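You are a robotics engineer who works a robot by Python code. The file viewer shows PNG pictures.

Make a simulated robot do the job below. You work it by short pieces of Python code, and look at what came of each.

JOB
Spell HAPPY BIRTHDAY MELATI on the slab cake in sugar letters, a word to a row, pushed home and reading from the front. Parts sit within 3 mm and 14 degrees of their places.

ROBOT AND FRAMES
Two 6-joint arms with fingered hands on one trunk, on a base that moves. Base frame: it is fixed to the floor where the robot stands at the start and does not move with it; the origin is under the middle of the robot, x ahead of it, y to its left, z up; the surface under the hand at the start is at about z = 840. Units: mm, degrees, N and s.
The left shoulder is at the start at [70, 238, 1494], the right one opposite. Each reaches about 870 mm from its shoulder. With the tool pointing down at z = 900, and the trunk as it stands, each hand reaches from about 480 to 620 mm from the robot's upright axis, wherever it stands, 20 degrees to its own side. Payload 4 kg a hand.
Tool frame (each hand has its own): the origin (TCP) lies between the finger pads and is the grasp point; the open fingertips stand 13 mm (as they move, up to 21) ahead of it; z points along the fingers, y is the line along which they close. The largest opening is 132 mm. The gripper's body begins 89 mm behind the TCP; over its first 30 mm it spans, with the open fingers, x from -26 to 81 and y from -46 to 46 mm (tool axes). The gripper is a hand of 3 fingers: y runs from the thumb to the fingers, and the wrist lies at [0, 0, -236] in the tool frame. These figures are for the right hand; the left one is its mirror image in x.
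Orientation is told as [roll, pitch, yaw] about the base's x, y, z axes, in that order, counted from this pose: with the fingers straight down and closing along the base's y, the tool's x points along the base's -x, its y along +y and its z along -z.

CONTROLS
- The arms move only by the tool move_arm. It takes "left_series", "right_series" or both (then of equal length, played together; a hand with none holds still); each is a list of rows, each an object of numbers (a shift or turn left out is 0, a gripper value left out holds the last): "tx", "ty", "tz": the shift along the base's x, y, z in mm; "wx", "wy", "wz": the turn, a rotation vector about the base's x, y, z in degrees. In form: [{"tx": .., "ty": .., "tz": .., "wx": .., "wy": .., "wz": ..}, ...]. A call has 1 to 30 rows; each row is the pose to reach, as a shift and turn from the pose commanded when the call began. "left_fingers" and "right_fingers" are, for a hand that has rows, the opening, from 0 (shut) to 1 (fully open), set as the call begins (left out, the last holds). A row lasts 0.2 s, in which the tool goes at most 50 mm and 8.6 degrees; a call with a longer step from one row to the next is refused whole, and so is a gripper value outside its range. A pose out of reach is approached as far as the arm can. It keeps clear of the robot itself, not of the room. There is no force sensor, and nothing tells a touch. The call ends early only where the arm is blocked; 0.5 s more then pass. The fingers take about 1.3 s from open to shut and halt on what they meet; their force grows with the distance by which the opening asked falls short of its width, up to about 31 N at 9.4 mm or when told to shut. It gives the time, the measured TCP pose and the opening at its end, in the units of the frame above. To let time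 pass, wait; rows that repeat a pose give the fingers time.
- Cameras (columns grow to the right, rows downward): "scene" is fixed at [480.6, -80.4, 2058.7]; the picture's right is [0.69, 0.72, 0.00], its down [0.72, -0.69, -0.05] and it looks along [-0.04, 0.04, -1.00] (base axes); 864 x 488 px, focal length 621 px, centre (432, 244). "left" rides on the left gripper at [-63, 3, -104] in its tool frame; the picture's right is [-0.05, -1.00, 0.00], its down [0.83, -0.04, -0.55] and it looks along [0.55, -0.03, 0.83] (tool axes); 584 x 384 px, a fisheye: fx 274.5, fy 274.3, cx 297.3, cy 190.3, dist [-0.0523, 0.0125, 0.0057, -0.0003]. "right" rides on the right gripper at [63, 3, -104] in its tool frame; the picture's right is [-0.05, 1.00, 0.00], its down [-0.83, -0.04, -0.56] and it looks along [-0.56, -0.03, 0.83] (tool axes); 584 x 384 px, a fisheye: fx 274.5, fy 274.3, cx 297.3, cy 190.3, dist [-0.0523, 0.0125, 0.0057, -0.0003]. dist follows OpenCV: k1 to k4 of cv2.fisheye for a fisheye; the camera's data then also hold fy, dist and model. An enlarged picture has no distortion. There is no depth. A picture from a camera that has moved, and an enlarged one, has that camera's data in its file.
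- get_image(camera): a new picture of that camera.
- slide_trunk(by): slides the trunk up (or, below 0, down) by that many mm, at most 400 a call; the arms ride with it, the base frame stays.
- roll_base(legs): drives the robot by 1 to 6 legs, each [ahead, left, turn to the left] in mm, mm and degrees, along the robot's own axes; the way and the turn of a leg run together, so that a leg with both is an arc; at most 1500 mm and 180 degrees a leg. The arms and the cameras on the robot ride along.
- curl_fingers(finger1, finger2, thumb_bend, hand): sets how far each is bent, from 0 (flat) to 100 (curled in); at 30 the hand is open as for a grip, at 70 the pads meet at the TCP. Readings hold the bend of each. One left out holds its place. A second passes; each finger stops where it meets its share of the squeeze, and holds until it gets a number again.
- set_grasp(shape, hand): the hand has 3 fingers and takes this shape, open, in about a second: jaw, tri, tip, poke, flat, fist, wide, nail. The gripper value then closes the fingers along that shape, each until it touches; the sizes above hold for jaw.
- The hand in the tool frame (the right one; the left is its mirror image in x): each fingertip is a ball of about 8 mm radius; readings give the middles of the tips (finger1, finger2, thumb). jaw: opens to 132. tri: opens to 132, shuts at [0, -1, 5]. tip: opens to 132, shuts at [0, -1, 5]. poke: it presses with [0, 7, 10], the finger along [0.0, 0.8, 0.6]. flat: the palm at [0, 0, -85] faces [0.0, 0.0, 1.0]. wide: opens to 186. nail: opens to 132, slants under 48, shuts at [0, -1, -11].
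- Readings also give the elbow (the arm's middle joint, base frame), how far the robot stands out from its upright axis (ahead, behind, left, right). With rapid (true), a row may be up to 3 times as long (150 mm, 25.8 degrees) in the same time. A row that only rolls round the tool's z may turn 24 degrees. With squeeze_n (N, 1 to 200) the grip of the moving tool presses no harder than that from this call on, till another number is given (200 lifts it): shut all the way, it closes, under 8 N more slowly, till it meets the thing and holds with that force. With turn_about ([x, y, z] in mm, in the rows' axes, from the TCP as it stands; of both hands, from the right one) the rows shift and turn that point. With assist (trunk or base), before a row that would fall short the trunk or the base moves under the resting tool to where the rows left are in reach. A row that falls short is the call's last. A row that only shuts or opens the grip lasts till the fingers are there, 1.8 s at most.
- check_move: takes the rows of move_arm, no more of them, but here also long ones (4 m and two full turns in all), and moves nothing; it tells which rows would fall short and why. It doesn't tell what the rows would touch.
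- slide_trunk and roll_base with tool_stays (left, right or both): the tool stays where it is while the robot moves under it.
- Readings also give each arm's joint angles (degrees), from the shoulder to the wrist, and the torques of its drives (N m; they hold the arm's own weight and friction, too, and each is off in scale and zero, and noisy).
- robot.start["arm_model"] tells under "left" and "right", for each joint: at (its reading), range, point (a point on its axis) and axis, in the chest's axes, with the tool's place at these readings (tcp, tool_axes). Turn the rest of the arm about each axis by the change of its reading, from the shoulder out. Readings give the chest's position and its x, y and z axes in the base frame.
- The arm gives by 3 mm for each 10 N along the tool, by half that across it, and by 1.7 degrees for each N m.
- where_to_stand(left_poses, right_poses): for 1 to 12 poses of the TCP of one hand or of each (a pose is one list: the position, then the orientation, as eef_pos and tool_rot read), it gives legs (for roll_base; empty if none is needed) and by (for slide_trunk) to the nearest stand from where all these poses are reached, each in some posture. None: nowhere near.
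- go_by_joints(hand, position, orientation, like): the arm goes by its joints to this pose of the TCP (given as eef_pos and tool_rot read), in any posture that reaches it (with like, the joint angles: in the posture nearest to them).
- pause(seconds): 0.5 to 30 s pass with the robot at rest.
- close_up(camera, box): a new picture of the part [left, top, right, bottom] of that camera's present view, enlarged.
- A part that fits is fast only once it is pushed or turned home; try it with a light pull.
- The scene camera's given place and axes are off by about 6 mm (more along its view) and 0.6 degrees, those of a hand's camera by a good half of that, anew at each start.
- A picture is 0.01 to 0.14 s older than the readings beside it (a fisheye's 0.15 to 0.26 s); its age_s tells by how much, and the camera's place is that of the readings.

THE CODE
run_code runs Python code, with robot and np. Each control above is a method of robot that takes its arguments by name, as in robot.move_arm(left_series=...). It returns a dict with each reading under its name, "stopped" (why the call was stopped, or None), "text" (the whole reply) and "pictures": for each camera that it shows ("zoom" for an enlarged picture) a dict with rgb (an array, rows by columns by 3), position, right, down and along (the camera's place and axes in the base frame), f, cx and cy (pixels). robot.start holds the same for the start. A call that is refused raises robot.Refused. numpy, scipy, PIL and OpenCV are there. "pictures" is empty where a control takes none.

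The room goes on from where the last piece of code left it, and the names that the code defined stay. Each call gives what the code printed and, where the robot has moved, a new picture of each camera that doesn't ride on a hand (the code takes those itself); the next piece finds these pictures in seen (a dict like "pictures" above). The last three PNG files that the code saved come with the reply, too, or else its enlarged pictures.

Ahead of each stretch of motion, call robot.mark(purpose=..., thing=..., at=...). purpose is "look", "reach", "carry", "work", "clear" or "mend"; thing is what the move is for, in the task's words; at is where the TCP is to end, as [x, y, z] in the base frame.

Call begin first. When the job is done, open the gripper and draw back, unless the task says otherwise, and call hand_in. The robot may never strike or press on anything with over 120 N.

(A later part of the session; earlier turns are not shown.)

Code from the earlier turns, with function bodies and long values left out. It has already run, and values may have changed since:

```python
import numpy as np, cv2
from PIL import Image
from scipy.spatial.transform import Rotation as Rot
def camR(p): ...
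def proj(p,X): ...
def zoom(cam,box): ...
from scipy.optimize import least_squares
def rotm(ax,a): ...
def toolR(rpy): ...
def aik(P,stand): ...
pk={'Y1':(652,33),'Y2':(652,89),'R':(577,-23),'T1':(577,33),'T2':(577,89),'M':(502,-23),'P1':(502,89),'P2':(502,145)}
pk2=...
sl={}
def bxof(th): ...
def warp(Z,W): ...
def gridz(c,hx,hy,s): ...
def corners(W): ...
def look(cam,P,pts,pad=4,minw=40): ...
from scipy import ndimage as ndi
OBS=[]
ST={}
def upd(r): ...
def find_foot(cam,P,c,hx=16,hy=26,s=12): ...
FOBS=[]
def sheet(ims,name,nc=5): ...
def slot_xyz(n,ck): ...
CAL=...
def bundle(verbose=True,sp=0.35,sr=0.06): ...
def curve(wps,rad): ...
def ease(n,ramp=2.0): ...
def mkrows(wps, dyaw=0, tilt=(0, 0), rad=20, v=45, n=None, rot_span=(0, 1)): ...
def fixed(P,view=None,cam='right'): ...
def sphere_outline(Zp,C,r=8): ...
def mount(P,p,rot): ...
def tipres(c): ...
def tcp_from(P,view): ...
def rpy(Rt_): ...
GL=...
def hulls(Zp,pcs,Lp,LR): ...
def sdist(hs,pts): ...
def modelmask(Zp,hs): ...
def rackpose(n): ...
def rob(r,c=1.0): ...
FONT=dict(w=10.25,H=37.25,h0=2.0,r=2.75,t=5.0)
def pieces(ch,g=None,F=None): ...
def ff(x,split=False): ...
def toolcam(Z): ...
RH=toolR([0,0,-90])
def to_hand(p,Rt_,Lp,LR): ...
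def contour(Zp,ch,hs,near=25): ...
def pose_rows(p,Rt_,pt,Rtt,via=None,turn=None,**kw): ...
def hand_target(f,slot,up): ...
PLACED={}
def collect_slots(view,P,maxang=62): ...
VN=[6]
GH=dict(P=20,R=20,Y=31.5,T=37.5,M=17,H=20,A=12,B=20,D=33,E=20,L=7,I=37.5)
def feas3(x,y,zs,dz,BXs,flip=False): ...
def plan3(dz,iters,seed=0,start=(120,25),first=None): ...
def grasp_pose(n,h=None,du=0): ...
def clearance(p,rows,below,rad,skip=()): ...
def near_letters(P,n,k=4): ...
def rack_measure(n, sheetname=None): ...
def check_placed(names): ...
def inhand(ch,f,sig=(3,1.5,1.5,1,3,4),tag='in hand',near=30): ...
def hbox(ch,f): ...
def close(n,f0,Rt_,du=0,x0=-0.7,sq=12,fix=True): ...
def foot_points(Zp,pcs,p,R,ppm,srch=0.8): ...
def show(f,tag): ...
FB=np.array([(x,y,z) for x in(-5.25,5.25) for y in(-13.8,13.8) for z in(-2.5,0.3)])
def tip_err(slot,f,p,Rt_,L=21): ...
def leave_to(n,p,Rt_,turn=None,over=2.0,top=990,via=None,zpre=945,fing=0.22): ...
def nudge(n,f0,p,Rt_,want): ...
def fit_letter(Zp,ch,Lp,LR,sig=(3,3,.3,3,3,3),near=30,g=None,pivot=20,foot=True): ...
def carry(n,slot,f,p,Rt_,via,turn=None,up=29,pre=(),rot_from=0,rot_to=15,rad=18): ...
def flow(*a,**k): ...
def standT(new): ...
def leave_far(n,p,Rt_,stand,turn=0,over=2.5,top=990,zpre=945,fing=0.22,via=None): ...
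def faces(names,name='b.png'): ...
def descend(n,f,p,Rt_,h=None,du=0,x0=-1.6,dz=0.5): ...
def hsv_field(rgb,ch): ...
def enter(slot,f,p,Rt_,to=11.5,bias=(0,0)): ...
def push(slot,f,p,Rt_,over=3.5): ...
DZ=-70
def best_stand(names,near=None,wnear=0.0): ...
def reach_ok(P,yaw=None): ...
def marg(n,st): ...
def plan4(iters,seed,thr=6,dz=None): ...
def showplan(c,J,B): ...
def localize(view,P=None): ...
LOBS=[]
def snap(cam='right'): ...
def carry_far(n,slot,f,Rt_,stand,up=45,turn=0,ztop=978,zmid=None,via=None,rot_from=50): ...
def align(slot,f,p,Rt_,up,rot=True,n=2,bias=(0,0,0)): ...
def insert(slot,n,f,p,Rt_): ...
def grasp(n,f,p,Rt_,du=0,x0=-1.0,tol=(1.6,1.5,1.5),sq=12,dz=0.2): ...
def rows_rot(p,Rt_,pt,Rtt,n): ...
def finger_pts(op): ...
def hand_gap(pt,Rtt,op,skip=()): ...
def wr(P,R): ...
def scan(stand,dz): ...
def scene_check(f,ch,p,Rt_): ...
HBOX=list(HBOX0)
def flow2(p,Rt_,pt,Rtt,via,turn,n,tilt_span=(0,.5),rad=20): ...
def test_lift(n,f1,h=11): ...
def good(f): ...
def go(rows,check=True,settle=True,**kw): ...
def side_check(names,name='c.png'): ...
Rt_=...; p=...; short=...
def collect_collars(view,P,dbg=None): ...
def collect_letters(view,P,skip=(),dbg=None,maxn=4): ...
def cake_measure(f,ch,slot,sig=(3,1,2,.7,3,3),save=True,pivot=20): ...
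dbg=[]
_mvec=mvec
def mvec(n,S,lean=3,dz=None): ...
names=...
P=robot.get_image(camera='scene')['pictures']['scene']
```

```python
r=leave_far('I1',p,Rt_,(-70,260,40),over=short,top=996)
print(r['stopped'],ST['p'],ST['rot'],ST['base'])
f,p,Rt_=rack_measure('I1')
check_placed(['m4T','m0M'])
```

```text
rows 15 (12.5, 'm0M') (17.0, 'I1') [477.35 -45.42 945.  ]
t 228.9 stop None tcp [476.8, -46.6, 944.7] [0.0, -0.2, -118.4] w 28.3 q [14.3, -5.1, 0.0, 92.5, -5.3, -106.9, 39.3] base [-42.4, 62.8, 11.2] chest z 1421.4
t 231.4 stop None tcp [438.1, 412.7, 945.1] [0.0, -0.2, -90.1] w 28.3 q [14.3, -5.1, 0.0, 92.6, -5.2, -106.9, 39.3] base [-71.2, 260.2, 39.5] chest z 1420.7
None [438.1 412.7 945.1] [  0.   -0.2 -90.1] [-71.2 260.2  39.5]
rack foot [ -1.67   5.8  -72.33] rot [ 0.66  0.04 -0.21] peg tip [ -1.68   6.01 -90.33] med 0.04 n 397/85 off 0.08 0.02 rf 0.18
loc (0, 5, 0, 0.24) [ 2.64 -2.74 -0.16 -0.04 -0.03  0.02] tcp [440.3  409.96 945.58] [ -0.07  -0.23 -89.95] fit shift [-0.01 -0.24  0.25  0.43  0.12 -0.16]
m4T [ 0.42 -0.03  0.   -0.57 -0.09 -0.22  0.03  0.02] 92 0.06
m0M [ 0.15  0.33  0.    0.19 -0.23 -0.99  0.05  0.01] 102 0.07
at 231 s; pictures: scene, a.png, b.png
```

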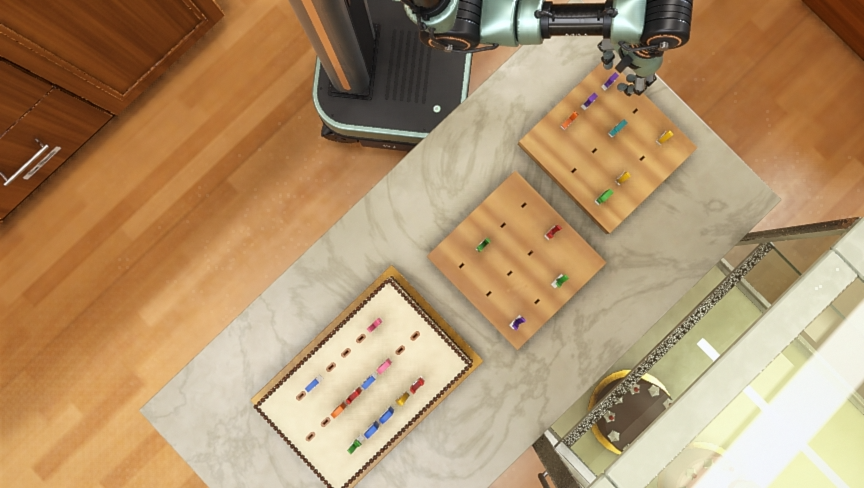

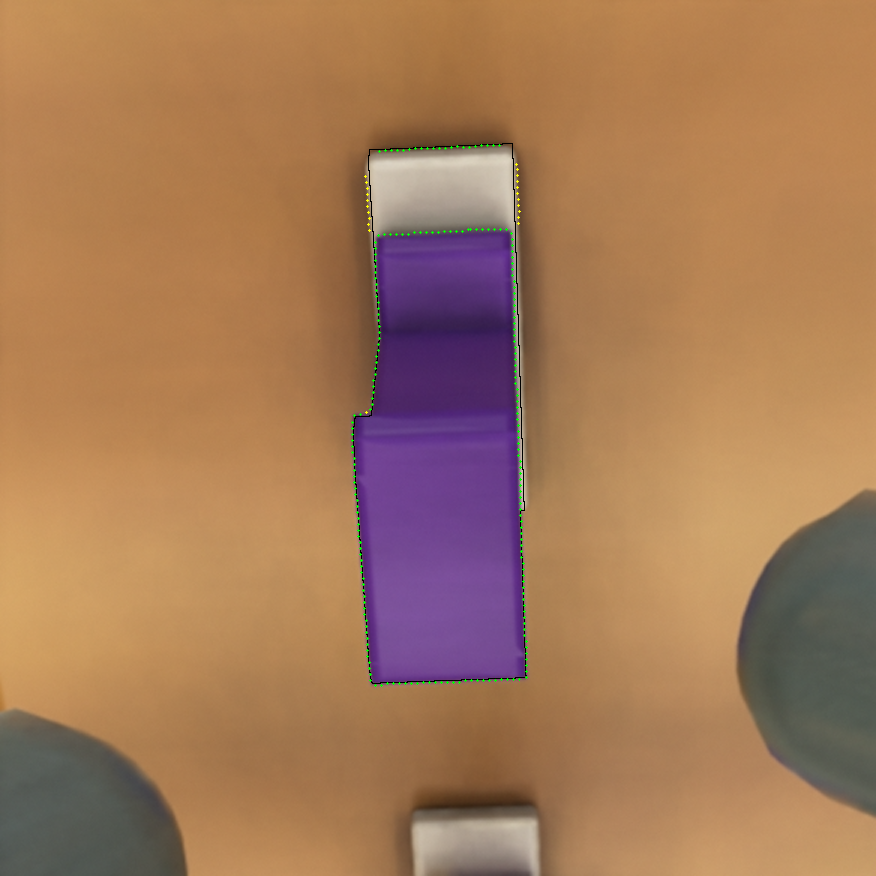

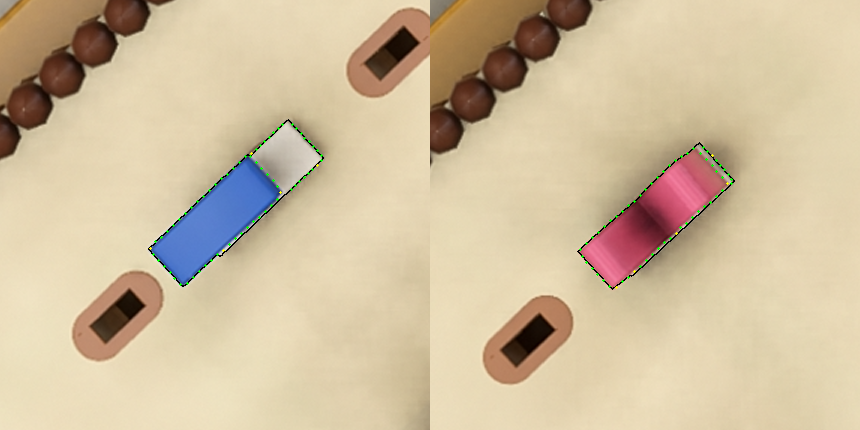

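```python
print(FONT,GL['I'],GL['E'],GL['L'],GL['B'])
GH['I']=38.2
f1,p,Rt_=grasp('I1',f,p,Rt_,x0=-0.8,tol=(1.3,0.7,0.8),dz=-0.3)
```

```text
{'w': 10.45, 'H': 38.15, 'h0': 2.45, 'r': 2.68, 't': 4.95} [[(0, 37.25), (0, 2.0)], [(-6, 37.25), (6, 37.25)], [(-6, 2.0), (6, 2.0)]] [[(10.25, 37.25), (-10.25, 37.25), (-10.25, 2.0), (10.25, 2.0)], [(-10.25, 19.6), (5, 19.6)]] [[(-10.25, 37.25), (-10.25, 2.0), (10.25, 2.0)]] [[(-10.25, 2.0), (-10.25, 37.25), (4, 37.25), (9, 33), (9, 24), (4, 19.6), (-10.25, 19.6)], [(4, 19.6), (10.25, 15), (10.25, 7), (5, 2.0), (-10.25, 2.0)]]
t 232.6 stop None tcp [436.5, 419.1, 915.3] [0.0, -0.3, -90.1] w 28.3 q [14.0, -5.6, 0.0, 87.4, -5.6, -101.5, 39.9] base [-71.2, 260.1, 39.5] chest z 1420.7
rack foot [ -0.97   1.38 -42.54] rot [ 0.79 -0.05 -0.07] peg tip [ -0.96   1.63 -60.54] med 0.04 n 441/86 off 0.08 0.03 rf 0.08
loc (0, 2, 0, 0.46) [ 3.47 -4.01 -0.15 -0.05 -0.03  0.01] tcp [439.5  414.27 915.96] [ -0.01  -0.3  -89.91] fit shift [-0.08 -0.31  0.43  0.5  -0.05  0.02]
nudge [-0.17  1.38  0.16]
t 233.2 stop None tcp [438.1, 420.3, 914.5] [0.0, -0.2, -90.1] w 28.3 q [14.2, -5.7, 0.0, 87.2, -5.8, -101.5, 39.9] base [-71.2, 260.1, 39.5] chest z 1420.7
rack foot [ -1.03   1.49 -42.18] rot [ 0.63 -0.03 -0.11] peg tip [ -1.02   1.68 -60.18] med 0.04 n 436/85 off 0.05 0.01 rf -0.05
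loc (0, 4, 0, 0.42) [ 4.32 -4.49 -1.14 -0.05 -0.02 -0.03] tcp [439.23 414.   915.42] [  0.06  -0.34 -90.05] fit shift [-0.38 -0.42  0.25  0.28 -0.1  -0.15]
t 234.5 stop None tcp [438.1, 420.3, 914.5] [0.0, -0.2, -90.1] w 3.9 q [14.2, -5.7, 0.0, 87.2, -5.8, -101.5, 39.9] base [-71.2, 260.1, 39.5] chest z 1420.7
[[12.0, 11.6, 5.3], [-11.6, 9.8, 5.8], [0.3, -11.4, 5.2]]
shut foot [ -0.74   0.75 -42.15] rot [ 0.71  0.99 -5.69] peg tip [ -1.04   0.98 -60.15] med 0.04 n 229/64 off 0.03 -0.00 rf -0.00
at 234 s; pictures: scene, a.png
```

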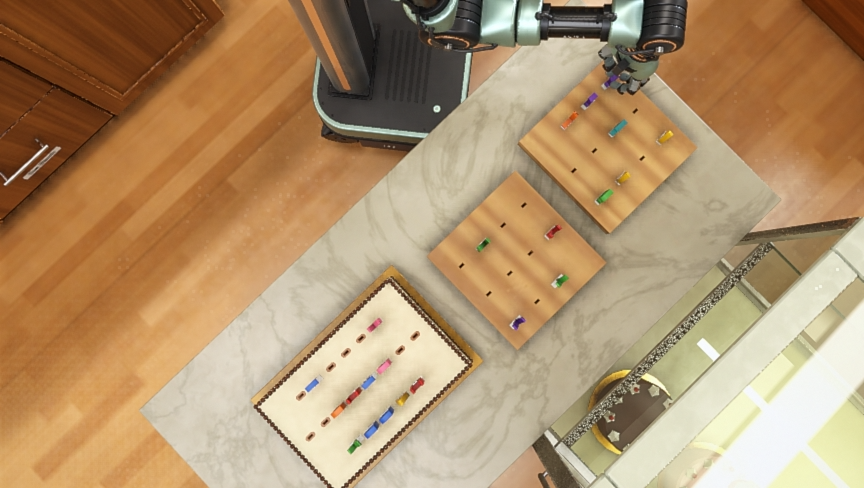

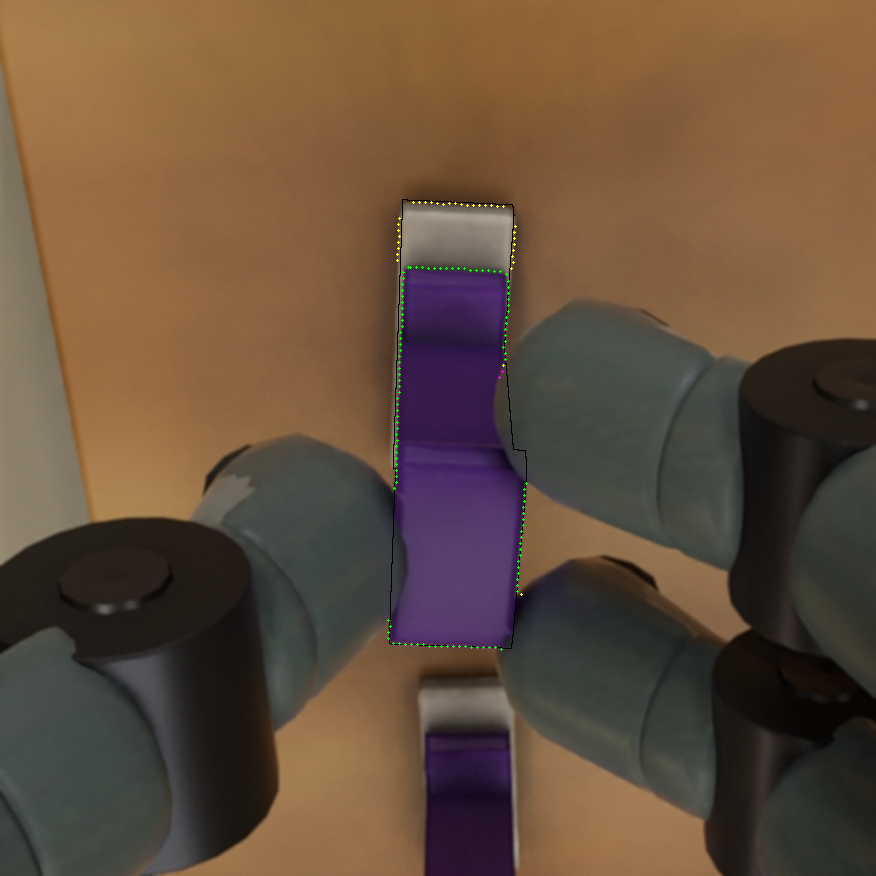

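```python
f2=test_lift('I1',f1)
```

```text
t 235.6 stop None tcp [437.0, 420.2, 925.5] [0.0, -0.2, -90.0] w 3.3 q [14.3, -5.8, 0.0, 89.0, -5.9, -103.3, 39.6] base [-71.2, 260.1, 39.5] chest z 1420.2
[[12.5, 10.5, 5.1], [-12.2, 11.0, 6.0], [0.1, -10.4, 4.6]]
half out foot [ -0.3    0.14 -41.92] rot [ 0.54  1.96 -7.76] peg tip [ -0.9    0.35 -59.91] med 0.06 n 181/70 off 0.02 0.01 rf 0.13
at 236 s; pictures: scene, b.png
```

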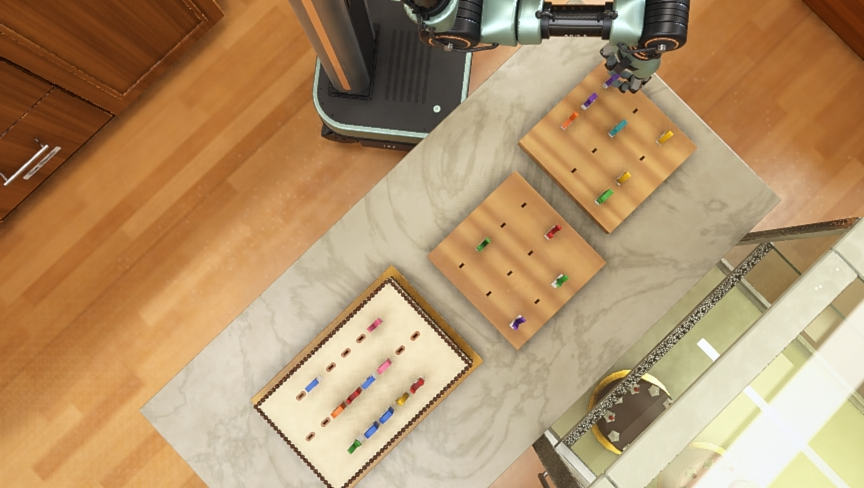

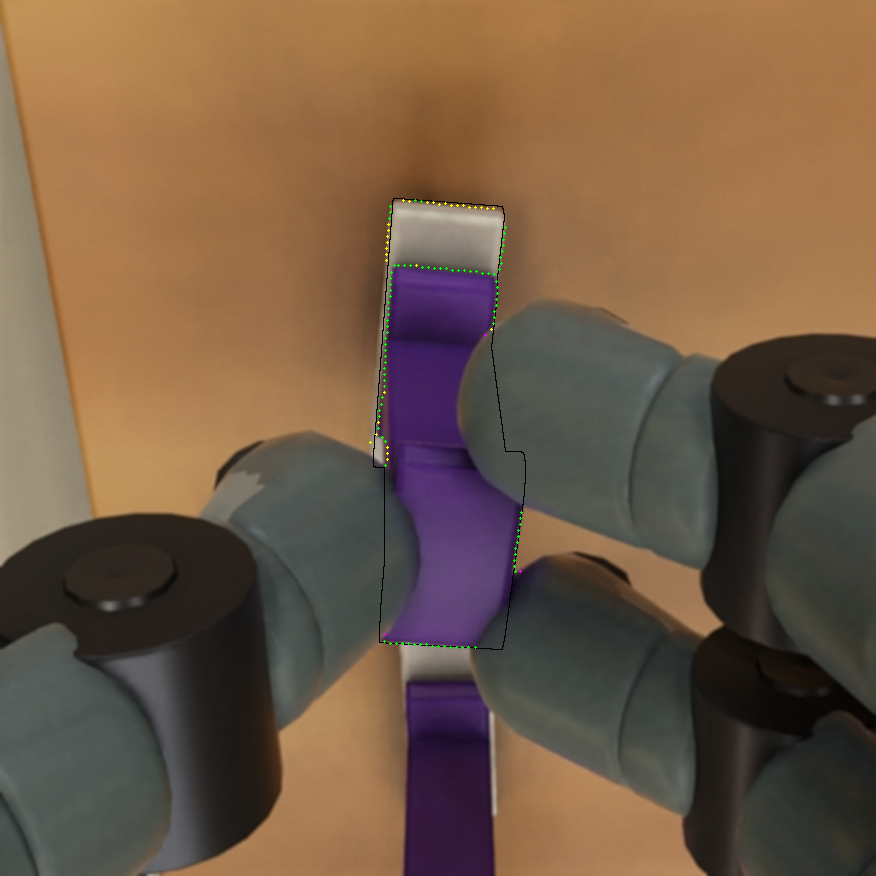

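```python
f2b=inhand('I',f2,sig=(3,1,1,1,5,4),tag='again'); Image.fromarray(f2b['im']).save('a.png')
```

```text
again foot [ -0.27   0.12 -41.92] rot [ 0.57  1.97 -8.  ] peg tip [ -0.87   0.34 -59.91] med 0.06 n 181/70 off 0.02 0.01 rf 0.10
at 236 s; pictures: a.png
```

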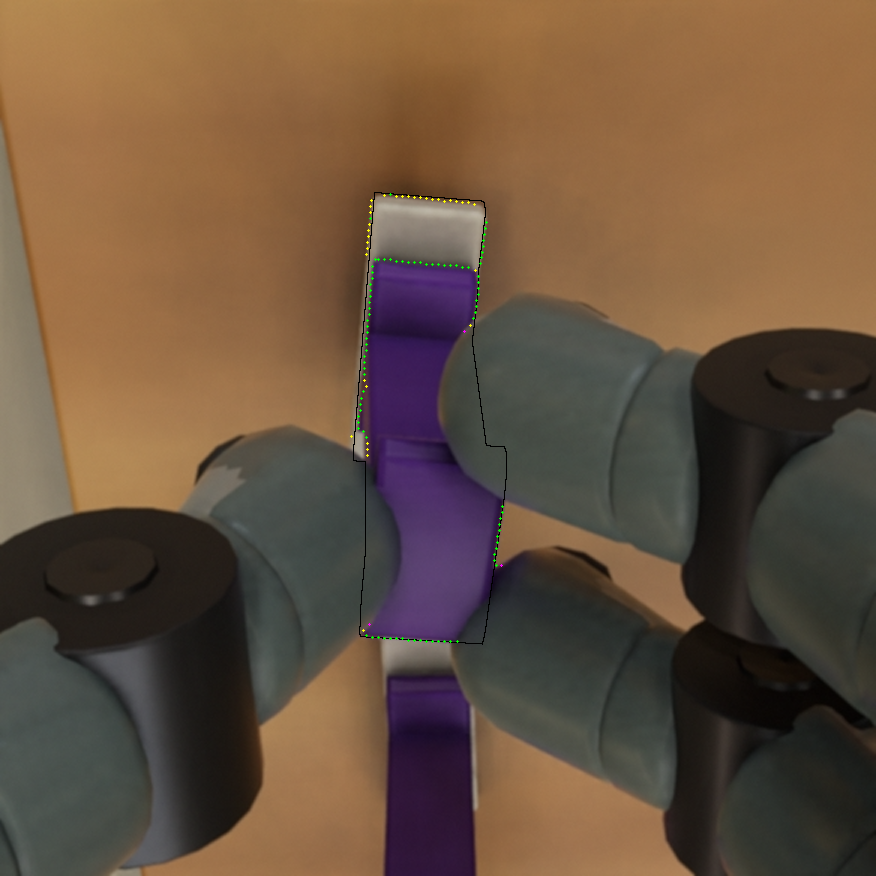

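```python
bx=hbox('I',f2); Za=zoom('right',bx)
r=robot.pause(seconds=0.6); print(r['time'],r['right_fingertips'],r['right_bend'])
Zb=zoom('right',bx)
f2c=inhand('I',f2b,sig=(3,1,1,1,5,4),tag='later')
d=np.abs(Za['rgb'].astype(int)-Zb['rgb'].astype(int)).clip(0,60)*4
Image.fromarray(np.hstack([Za['rgb'],Zb['rgb'],d.astype(np.uint8)])).save('a.png')
```

```text
236.2 [[12.5, 10.5, 5.1], [-12.2, 11.0, 6.0], [0.1, -10.4, 4.6]] [69.0, 68.0, 70.0]
later foot [ -0.44   0.01 -41.98] rot [ 0.45  2.37 -8.19] peg tip [ -1.17   0.2  -59.97] med 0.06 n 180/70 off 0.01 0.01 rf 0.08
at 236 s; pictures: scene, a.png
```

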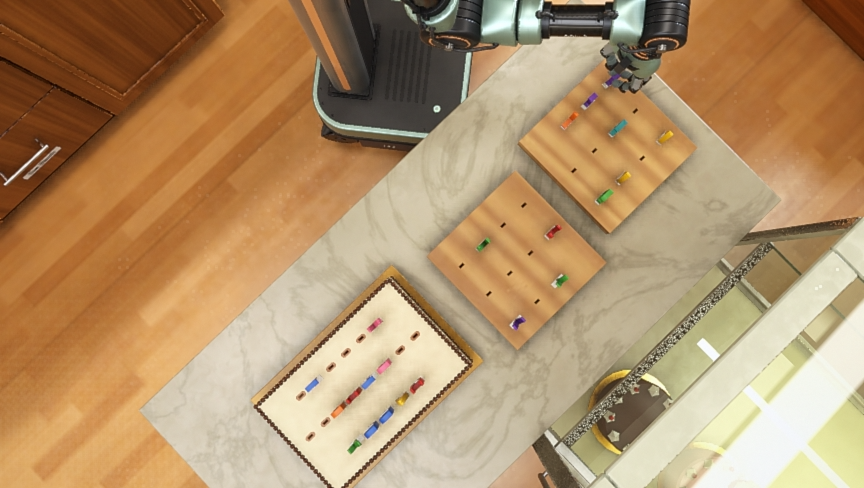

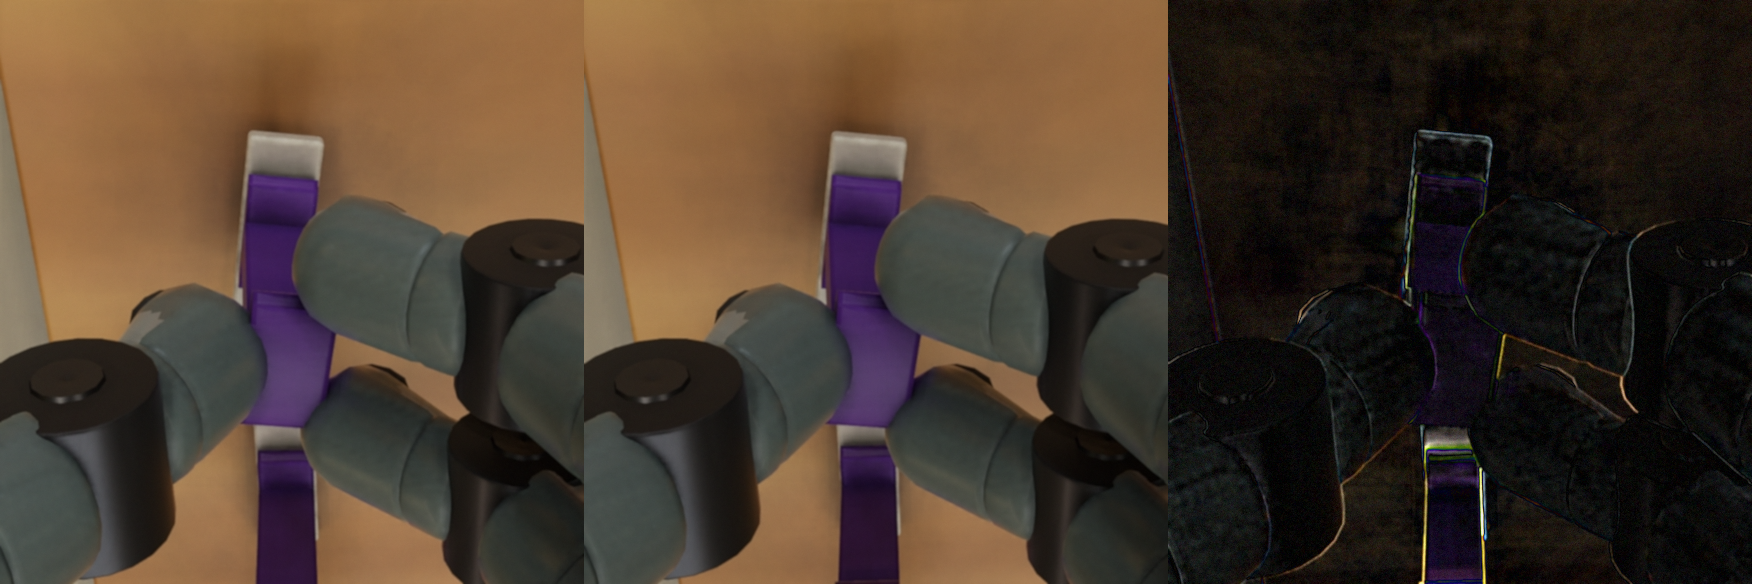

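```python
robot.mark(purpose='carry',thing='letter I',at=(ST['p']+[0,0,5]).tolist())
r=go([dict(tz=2.0,wz=3.5),dict(tz=5.0,wz=7.0),dict(tz=5.0,wz=7.0)]); print(r['right_fingertips'])
f3=inhand('I',f2c,sig=(3,1,1,1,5,5),tag='squared'); Image.fromarray(f3['im']).save('a.png')
```

```text
t 237.0 stop None tcp [438.1, 418.9, 931.5] [0.1, -0.3, -83.2] w 2.6 q [14.5, -5.9, 0.0, 89.9, -6.0, -104.3, 32.8] base [-71.2, 260.1, 39.5] chest z 1421.2
[[11.8, 8.3, 4.4], [-12.2, 11.0, 6.0], [-0.1, -7.3, 3.7]]
squared foot [ -1.02  -0.81 -41.71] rot [ -0.48   5.01 -16.5 ] peg tip [ -2.59  -0.73 -59.64] med 0.08 n 145/69 off 0.03 0.01 rf 0.07
at 237 s; pictures: scene, a.png
```

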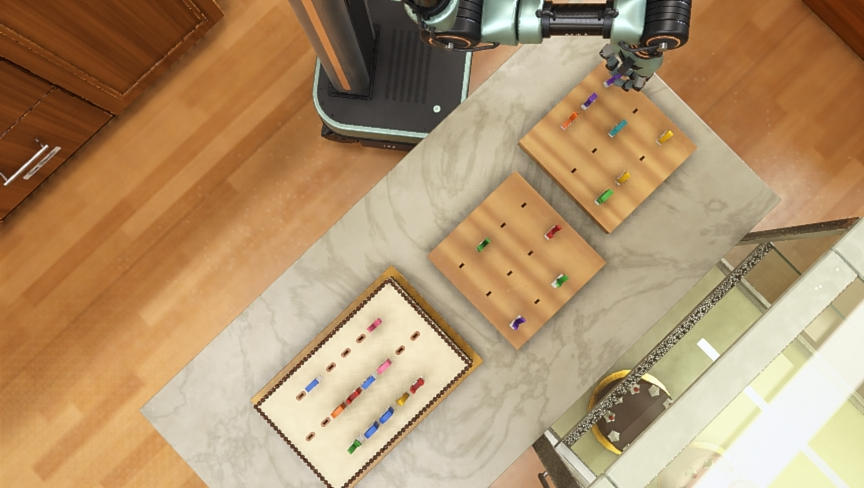

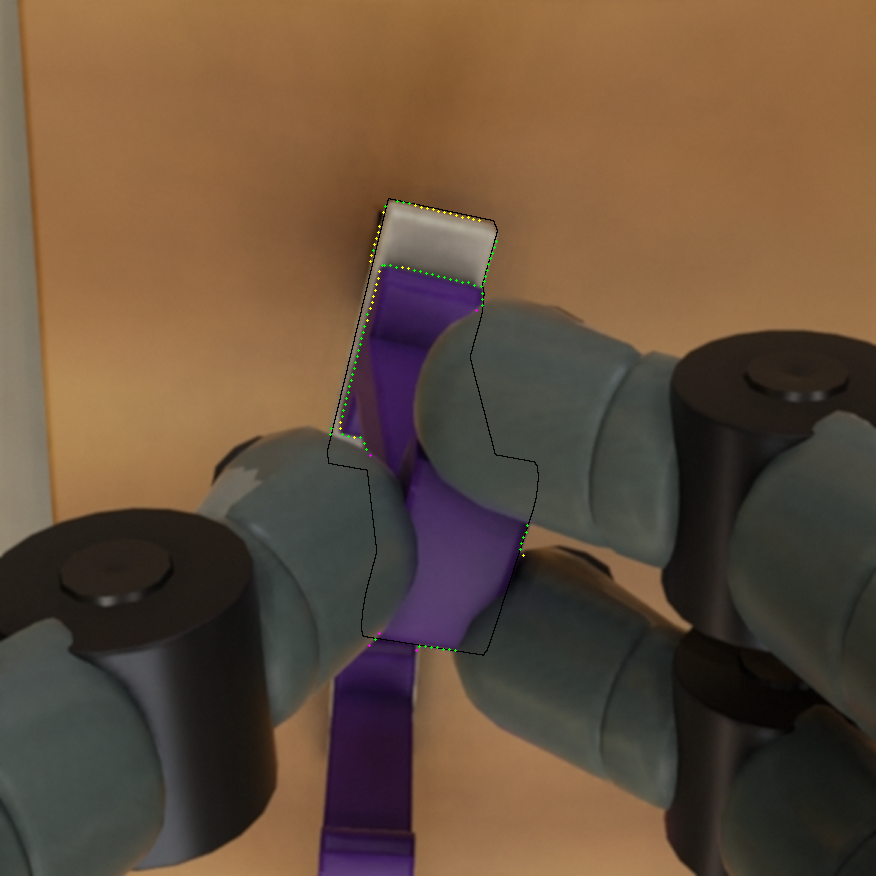

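```python
def rack_loc(n):
    VN[0]+=1; view=f'R{VN[0]:03d}'; P=snap()
    for m in near_letters(P,n):
        if m==n: continue
        f=find_foot('right',P,(CAL['ft'][m][0]+1,CAL['ft'][m][1]+1,871))
        if f and len(f['edges'])>=2:
            for ax,sg,dc,X in f['edges']: FOBS.append((view,'right',m,f['pos'],f['R'],dc,ax,sg))
    q=localize(view); p,Rt_=tcp_from(P,view); print('loc',q,CAL['views'][view],'tcp',p,rpy(Rt_)); return p,Rt_,P
p,Rt_,P=rack_loc('I1'); A=Rt_@RH.T
hole=np.r_[CAL['ft']['I1'],CAL['zr'][0]]
for L in (0,3,21): print(L,p+A@(f3['p']+f3['R']@[0,0,-L])-hole)
print(Rot.from_matrix(A@f3['R']).as_rotvec(degrees=True))
Image.fromarray(P['rgb']).resize((1168,768)).save('a.png')
```

```text
loc (0, 2, 0, 0.41) [ 2.73 -4.    0.06 -0.06 -0.06 -0.04] tcp [439.93 414.06 932.52] [  0.18  -0.27 -83.25]
0 [ 0.58 -2.6  17.92]
3 [ 0.32 -2.63 14.93]
21 [-1.18 -2.81 -3.  ]
[-0.99  4.73 -9.77]
at 237 s; pictures: a.png
```

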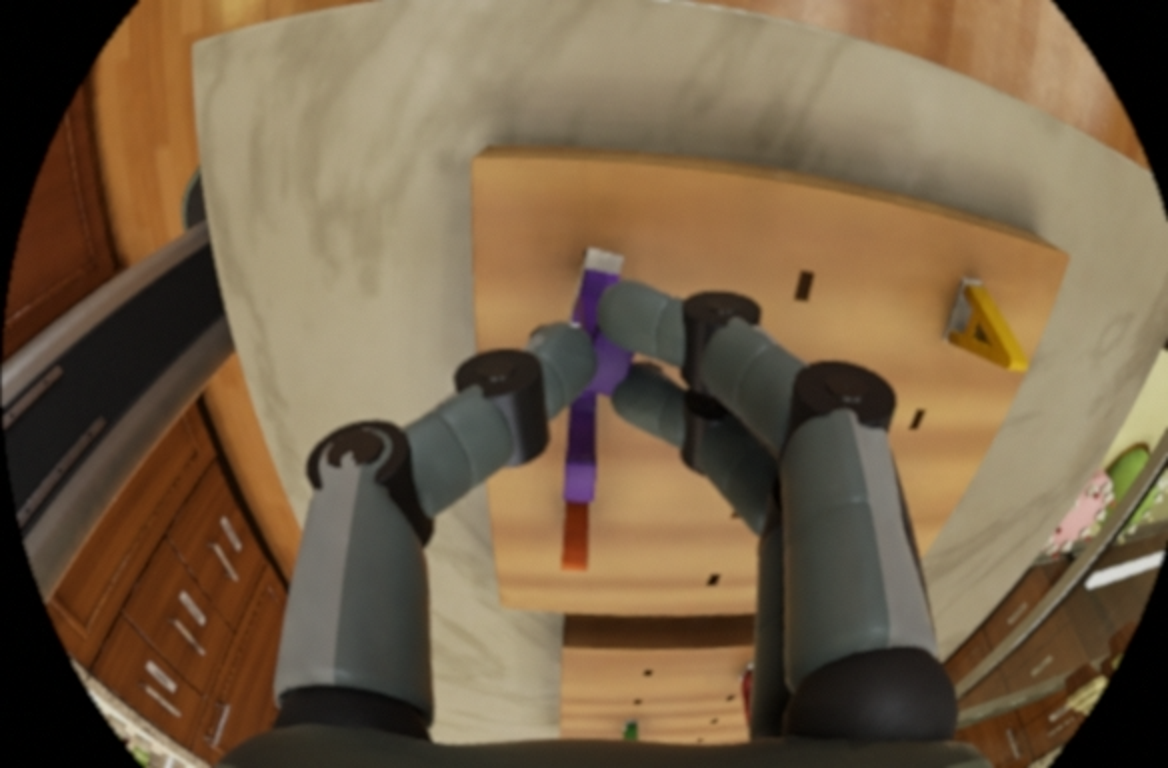

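```python
robot.mark(purpose='mend',thing='letter I',at=(ST['p']+[-2,1.8,-17]).tolist())
r=go([dict(tx=-0.3,ty=1.0,tz=-2.5,wz=1.5),dict(tx=-1.2,ty=1.8,tz=-6,wz=3),dict(tx=-2,ty=1.8,tz=-10,wz=3),dict(tx=-2,ty=1.8,tz=-14,wz=3),dict(tx=-2,ty=1.8,tz=-17,wz=3)]); print(r['right_fingertips'],r['right_joint torques'])
f4=inhand('I',f3,sig=(3,1.5,1.5,1,5,5),tag='back'); Image.fromarray(f4['im']).save('a.png')
p,Rt_,P=rack_loc('I1'); A=Rt_@RH.T
for L in (0,21): print(L,p+A@(f4['p']+f4['R']@[0,0,-L])-hole)
print(Rot.from_matrix(A@f4['R']).as_rotvec(degrees=True))
```

```text
t 238.5 stop None tcp [436.1, 420.7, 915.2] [0.2, -0.4, -79.9] w 4.1 q [14.0, -6.3, 0.0, 87.5, -6.5, -101.4, 29.8] base [-71.2, 260.1, 39.5] chest z 1421.1
[[11.8, 8.3, 4.4], [-11.5, 9.4, 5.3], [0.0, -9.0, 3.3]] [8.31, -0.99, -0.64, 4.67, -0.02, -0.13, 0.09]
back foot [  1.14  -1.37 -41.47] rot [ -0.31   1.22 -17.33] peg tip [  0.75  -1.41 -59.46] med 0.07 n 146/71 off 0.05 0.00 rf 0.04
loc (0, 0, 0, 0) [ 0.95 -0.19 -0.85  0.    0.    0.  ] tcp [435.11 421.16 915.88] [  0.23  -0.25 -79.94]
0 [-1.93  4.3   1.54]
21 [ -2.27   4.1  -19.46]
[-0.61  0.9  -7.27]
at 239 s; pictures: scene, a.png
```

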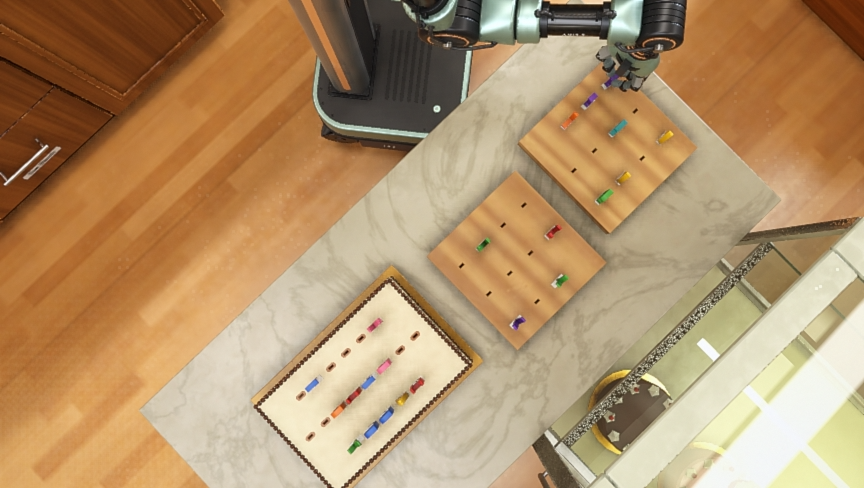

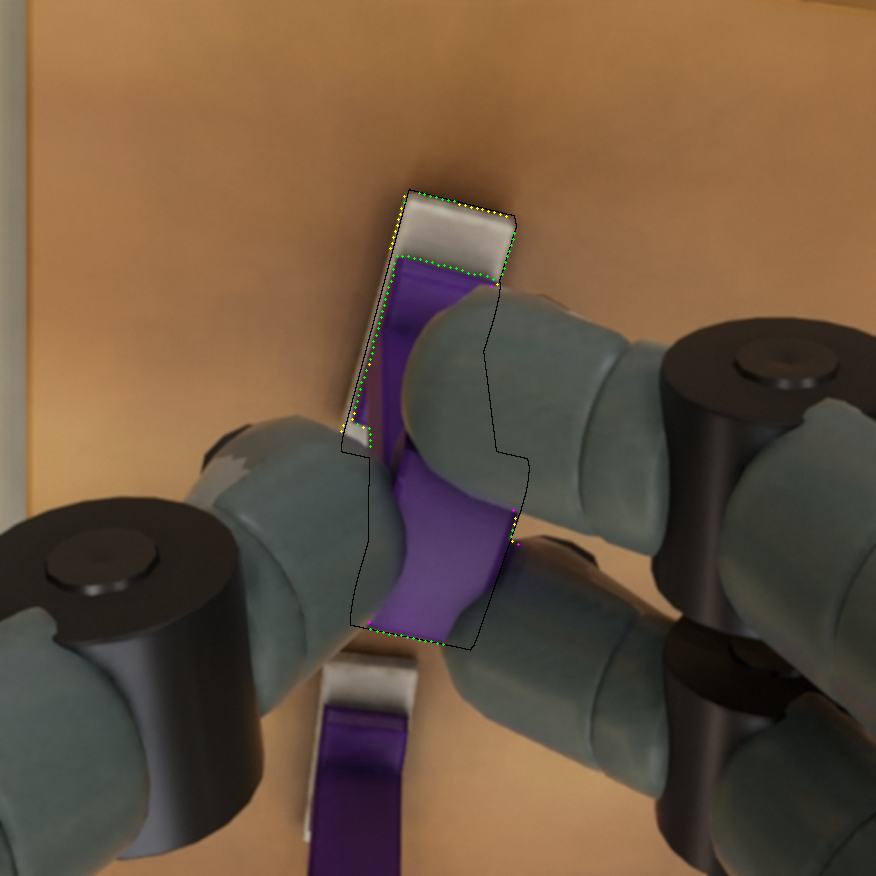

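```python
YI=-30.0; WANT_I=np.array([-0.5,-6.0,-41.0])
def repose_rows(f,Rt_,want,yaw,n=2):
    A=Rt_@RH.T; yl=Rot.from_matrix(f['R']).as_rotvec(degrees=True)[2]; dz=yl-yaw
    A2=rotm([0,0,1],dz)@A; d=A@f['p']-A2@want
    return [dict(tx=float(d[0]*k/n),ty=float(d[1]*k/n),tz=float(d[2]*k/n),wz=float(dz*k/n)) for k in range(1,n+1)],d,dz
g=dict(f4); g['p']=f4['p']+[0,0,-0.6]; g['R']=rotm([0,0,1],-16)
rows,d,dz=repose_rows(g,Rt_,WANT_I,YI); print(d,dz)
robot.mark(purpose='mend',thing='letter I',at=(ST['p']+d).tolist())
r=go([dict(tx=0),dict(tx=0)]+rows,right_fingers=0.22); print(r['right_fingertips'],r['right_bend'])
g0=dict(p=WANT_I.copy(),R=rotm([0,0,1],YI))
f0=inhand('I',g0,sig=(2,2,1,1,2,5),tag='open',near=40); Image.fromarray(f0['im']).save('a.png')
```

```text
[-0.66  4.48 -1.08] 14.0
t 240.5 stop None tcp [435.6, 425.9, 913.5] [-0.1, -0.3, -66.0] w 28.6 q [14.5, -6.7, 0.0, 86.4, -6.8, -101.0, 16.0] base [-71.2, 260.1, 39.5] chest z 1421.1
[[11.3, 21.8, 5.0], [-12.2, 23.0, 5.9], [-0.9, -23.4, 4.1]] [62.0, 61.0, 61.0]
open foot [ -0.56  -5.54 -39.8 ] rot [  0.37  -0.51 -28.26] peg tip [ -0.38  -5.47 -57.8 ] med 0.10 n 321/86 off 0.01 -0.00 rf 0.00
at 241 s; pictures: scene, a.png
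```

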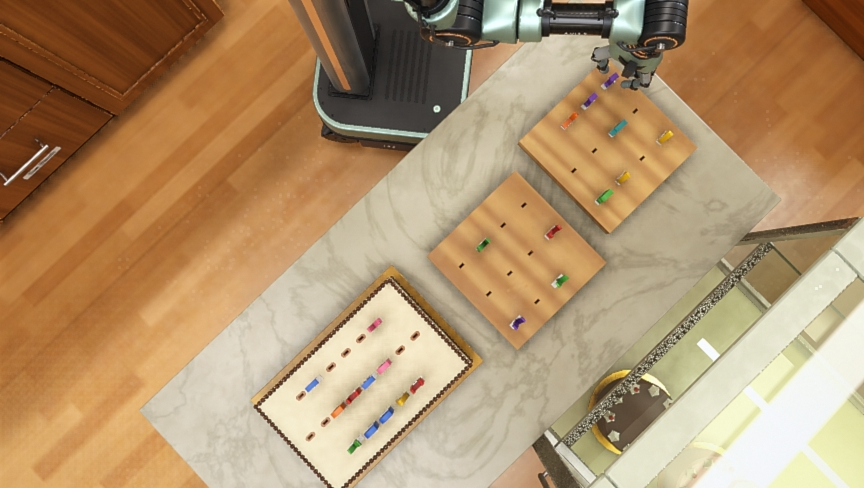

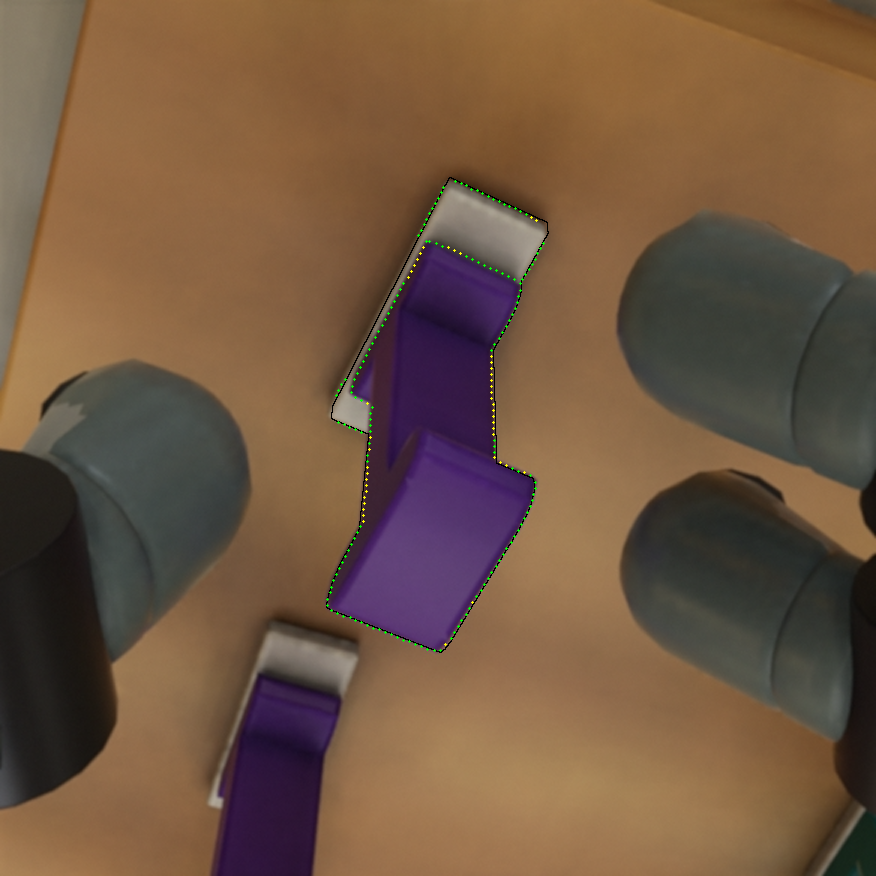

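```python
robot.mark(purpose='mend',thing='letter I',at=ST['p'].tolist())
r=robot.curl_fingers(finger1=54,hand='right'); print(r['right_fingertips'],r['right_bend'])
r=upd(robot.curl_fingers(finger2=71,thumb_bend=70,hand='right')); print(r['right_fingertips'],r['right_bend'])
f1=inhand('I',f0,sig=(3,1,.3,1,4,4),tag='shut'); Image.fromarray(f1['im']).save('a.png')
```

```text
[[11.5, 34.4, 5.9], [-12.2, 23.0, 5.9], [-0.9, -23.4, 4.1]] [55.0, 61.0, 61.0]
t 242.7 stop None tcp [435.2, 425.8, 913.5] [-0.1, -0.3, -66.1] w 30.9 q [14.4, -6.7, 0.0, 86.5, -6.8, -101.0, 16.1] base [-71.2, 260.1, 39.5] chest z 1421.1
[[11.5, 34.4, 5.9], [-11.4, 9.8, 5.3], [0.1, -11.5, 4.5]] [54.0, 68.0, 70.0]
shut foot [ -0.58  -5.6  -39.71] rot [  0.72   0.35 -29.92] peg tip [ -0.63  -5.35 -57.71] med 0.09 n 212/71 off 0.03 -0.06 rf -0.08
at 243 s; pictures: scene, a.png
```

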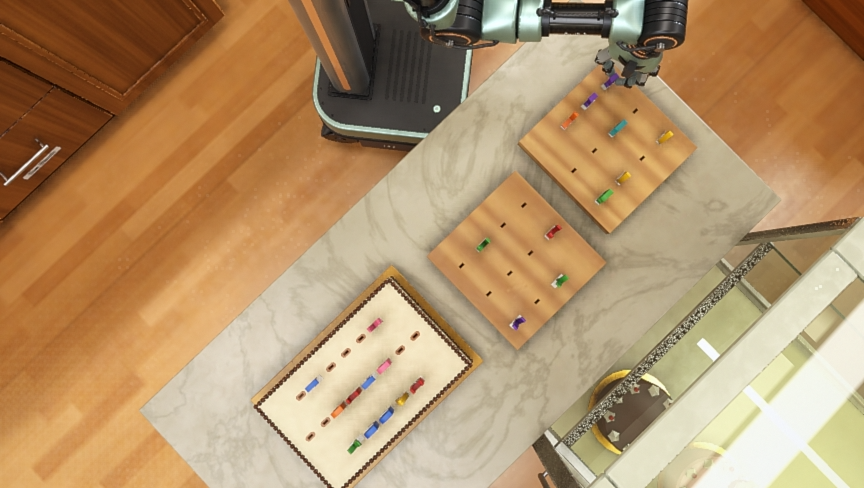

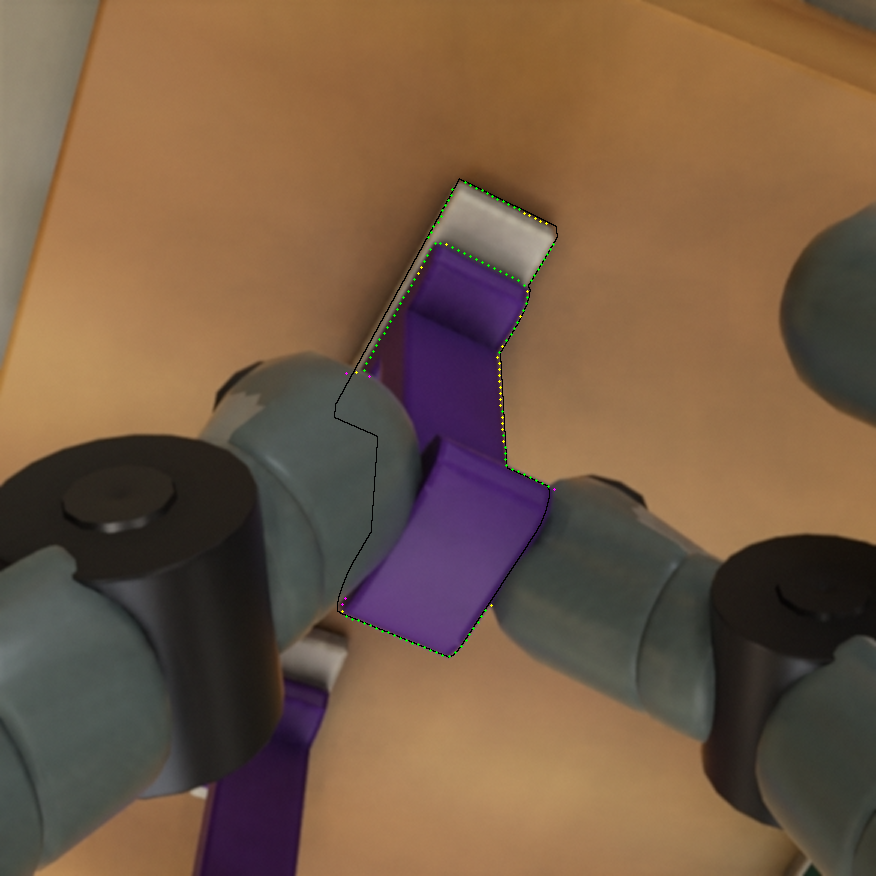

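```python
f2=test_lift('I1',f1,h=15)
```

```text
t 243.8 stop None tcp [434.3, 424.8, 928.3] [-0.1, -0.3, -66.1] w 29.7 q [14.8, -7.0, 0.0, 88.6, -7.1, -103.4, 15.9] base [-71.2, 260.1, 39.5] chest z 1421.1
[[11.5, 34.4, 5.9], [-12.0, 10.4, 5.0], [0.4, -9.5, 3.8]]
half out foot [ -0.6   -5.3  -39.51] rot [  0.91   0.14 -32.3 ] peg tip [ -0.56  -5.02 -57.51] med 0.08 n 198/61 off 0.01 -0.03 rf -0.12
at 244 s; pictures: scene, b.png
```

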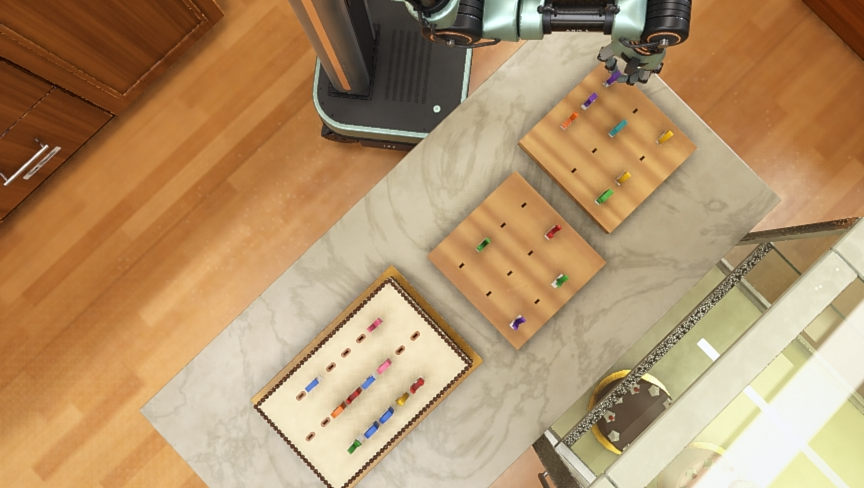

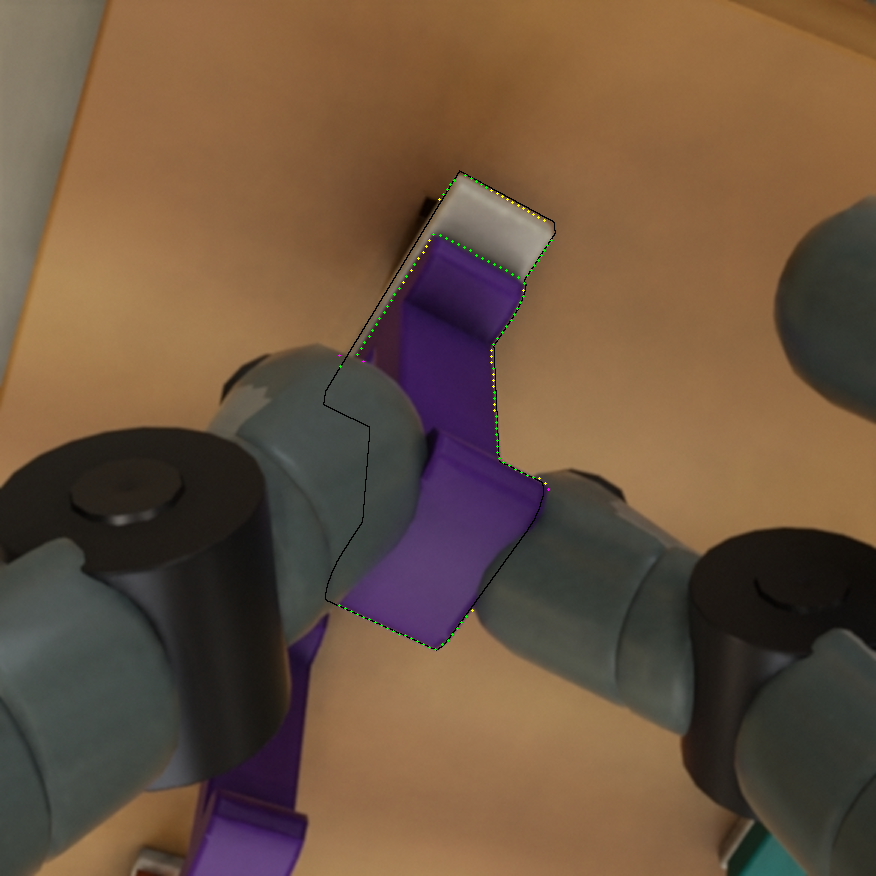

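```python
for s in [(-43,220,10),(-43,200,10),(-40,200,7.5),(-35,210,5),(-43,180,10)]: print(s,round(marg('m5I',s),1),round(bxof(s[2]),1))
p,Rt_=ST['p'].copy(),toolR(ST['rot'])
carry_far('I1','m5I',f2,Rt_,(-43,200,10),up=72,turn=0,ztop=985,zmid=1015,rot_from=30)
f3=inhand('I',f2,sig=(3,1,1,2,4,4)); Image.fromarray(f3['im']).save('b.png')
f3,p,Rt_=cake_measure(f3,'I','m5I',sig=(3,1,0.8,1,3,3))
```

```text
(-43, 220, 10) 10.4 -8.1
(-43, 200, 10) 7.4 -8.1
(-40, 200, 7.5) 19.8 -3.9
(-35, 210, 5) 15.0 0.5
(-43, 180, 10) 4.8 -8.1
rows 17 (10.6, 'I2') (5.6, 'b2R') [ 663.88  -21.97 1025.15]
Traceback (most recent call last):
  File "code112", line 4, in <module>
    carry_far('I1','m5I',f2,Rt_,(-43,200,10),up=72,turn=0,ztop=985,zmid=1015,rot_from=30)
    ~~~~~~~~~^^^^^^^^^^^^^^^^^^^^^^^^^^^^^^^^^^^^^^^^^^^^^^^^^^^^^^^^^^^^^^^^^^^^^^^^^^^^
  File "code71", line 27, in carry_far
    if c1[0]<3 or c2[0]<6 or len(rows)>30: raise RuntimeError('path')
                                           ^^^^^^^^^^^^^^^^^^^^^^^^^^
RuntimeError: path
at 244 s; pictures: none, as the robot has not moved
```

```python
carry_far('I1','m5I',f2,Rt_,(-40,200,7.5),up=75,turn=0,ztop=985,zmid=1015,rot_from=30)
f3=inhand('I',f2,sig=(3,1,1,2,4,4)); Image.fromarray(f3['im']).save('b.png')
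f3,p,Rt_=cake_measure(f3,'I','m5I',sig=(3,1,0.8,1,3,3))
```

```text
rows 17 (46.2, 'Y2') (8.6, 'b2R') [ 672.94    8.78 1028.15]
t 247.9 stop None tcp [673.8, 8.5, 1027.2] [0.0, -0.9, -26.0] w 29.6 q [10.8, 63.0, 0.0, 65.5, 60.5, -88.5, -46.0] base [-71.2, 260.1, 39.5] chest z 1420.6
t 250.1 stop None tcp [462.4, -404.9, 1027.4] [0.0, -1.0, -57.8] w 29.6 q [11.0, 62.9, 0.0, 65.4, 60.4, -88.6, -46.1] base [-35.1, 197.4, 8.0] chest z 1420.0
[[11.5, 34.4, 5.9], [-12.0, 10.4, 5.0], [0.4, -9.5, 3.8]]
in hand foot [ -1.07  -5.07 -39.4 ] rot [  1.01   1.11 -32.74] peg tip [ -1.31  -4.68 -57.39] med 0.08 n 199/74 off -0.00 -0.16 rf -0.28
in hand foot [ -1.09  -4.83 -39.22] rot [  1.17   1.13 -32.07] peg tip [ -1.33  -4.38 -57.21] med 0.09 n 154/28 off -0.03 -0.05 rf -0.34
loc (2, 0, 7, 0.52) tcp [ 461.93 -403.08 1027.45] [ -0.    -0.8  -57.77] | foot-slot [ 3.37  4.65 74.57] tip-slot [ 3.03  4.69 54.57] rot [0.12 0.97 0.4 ]
at 250 s; pictures: scene, b.png, a.png
```

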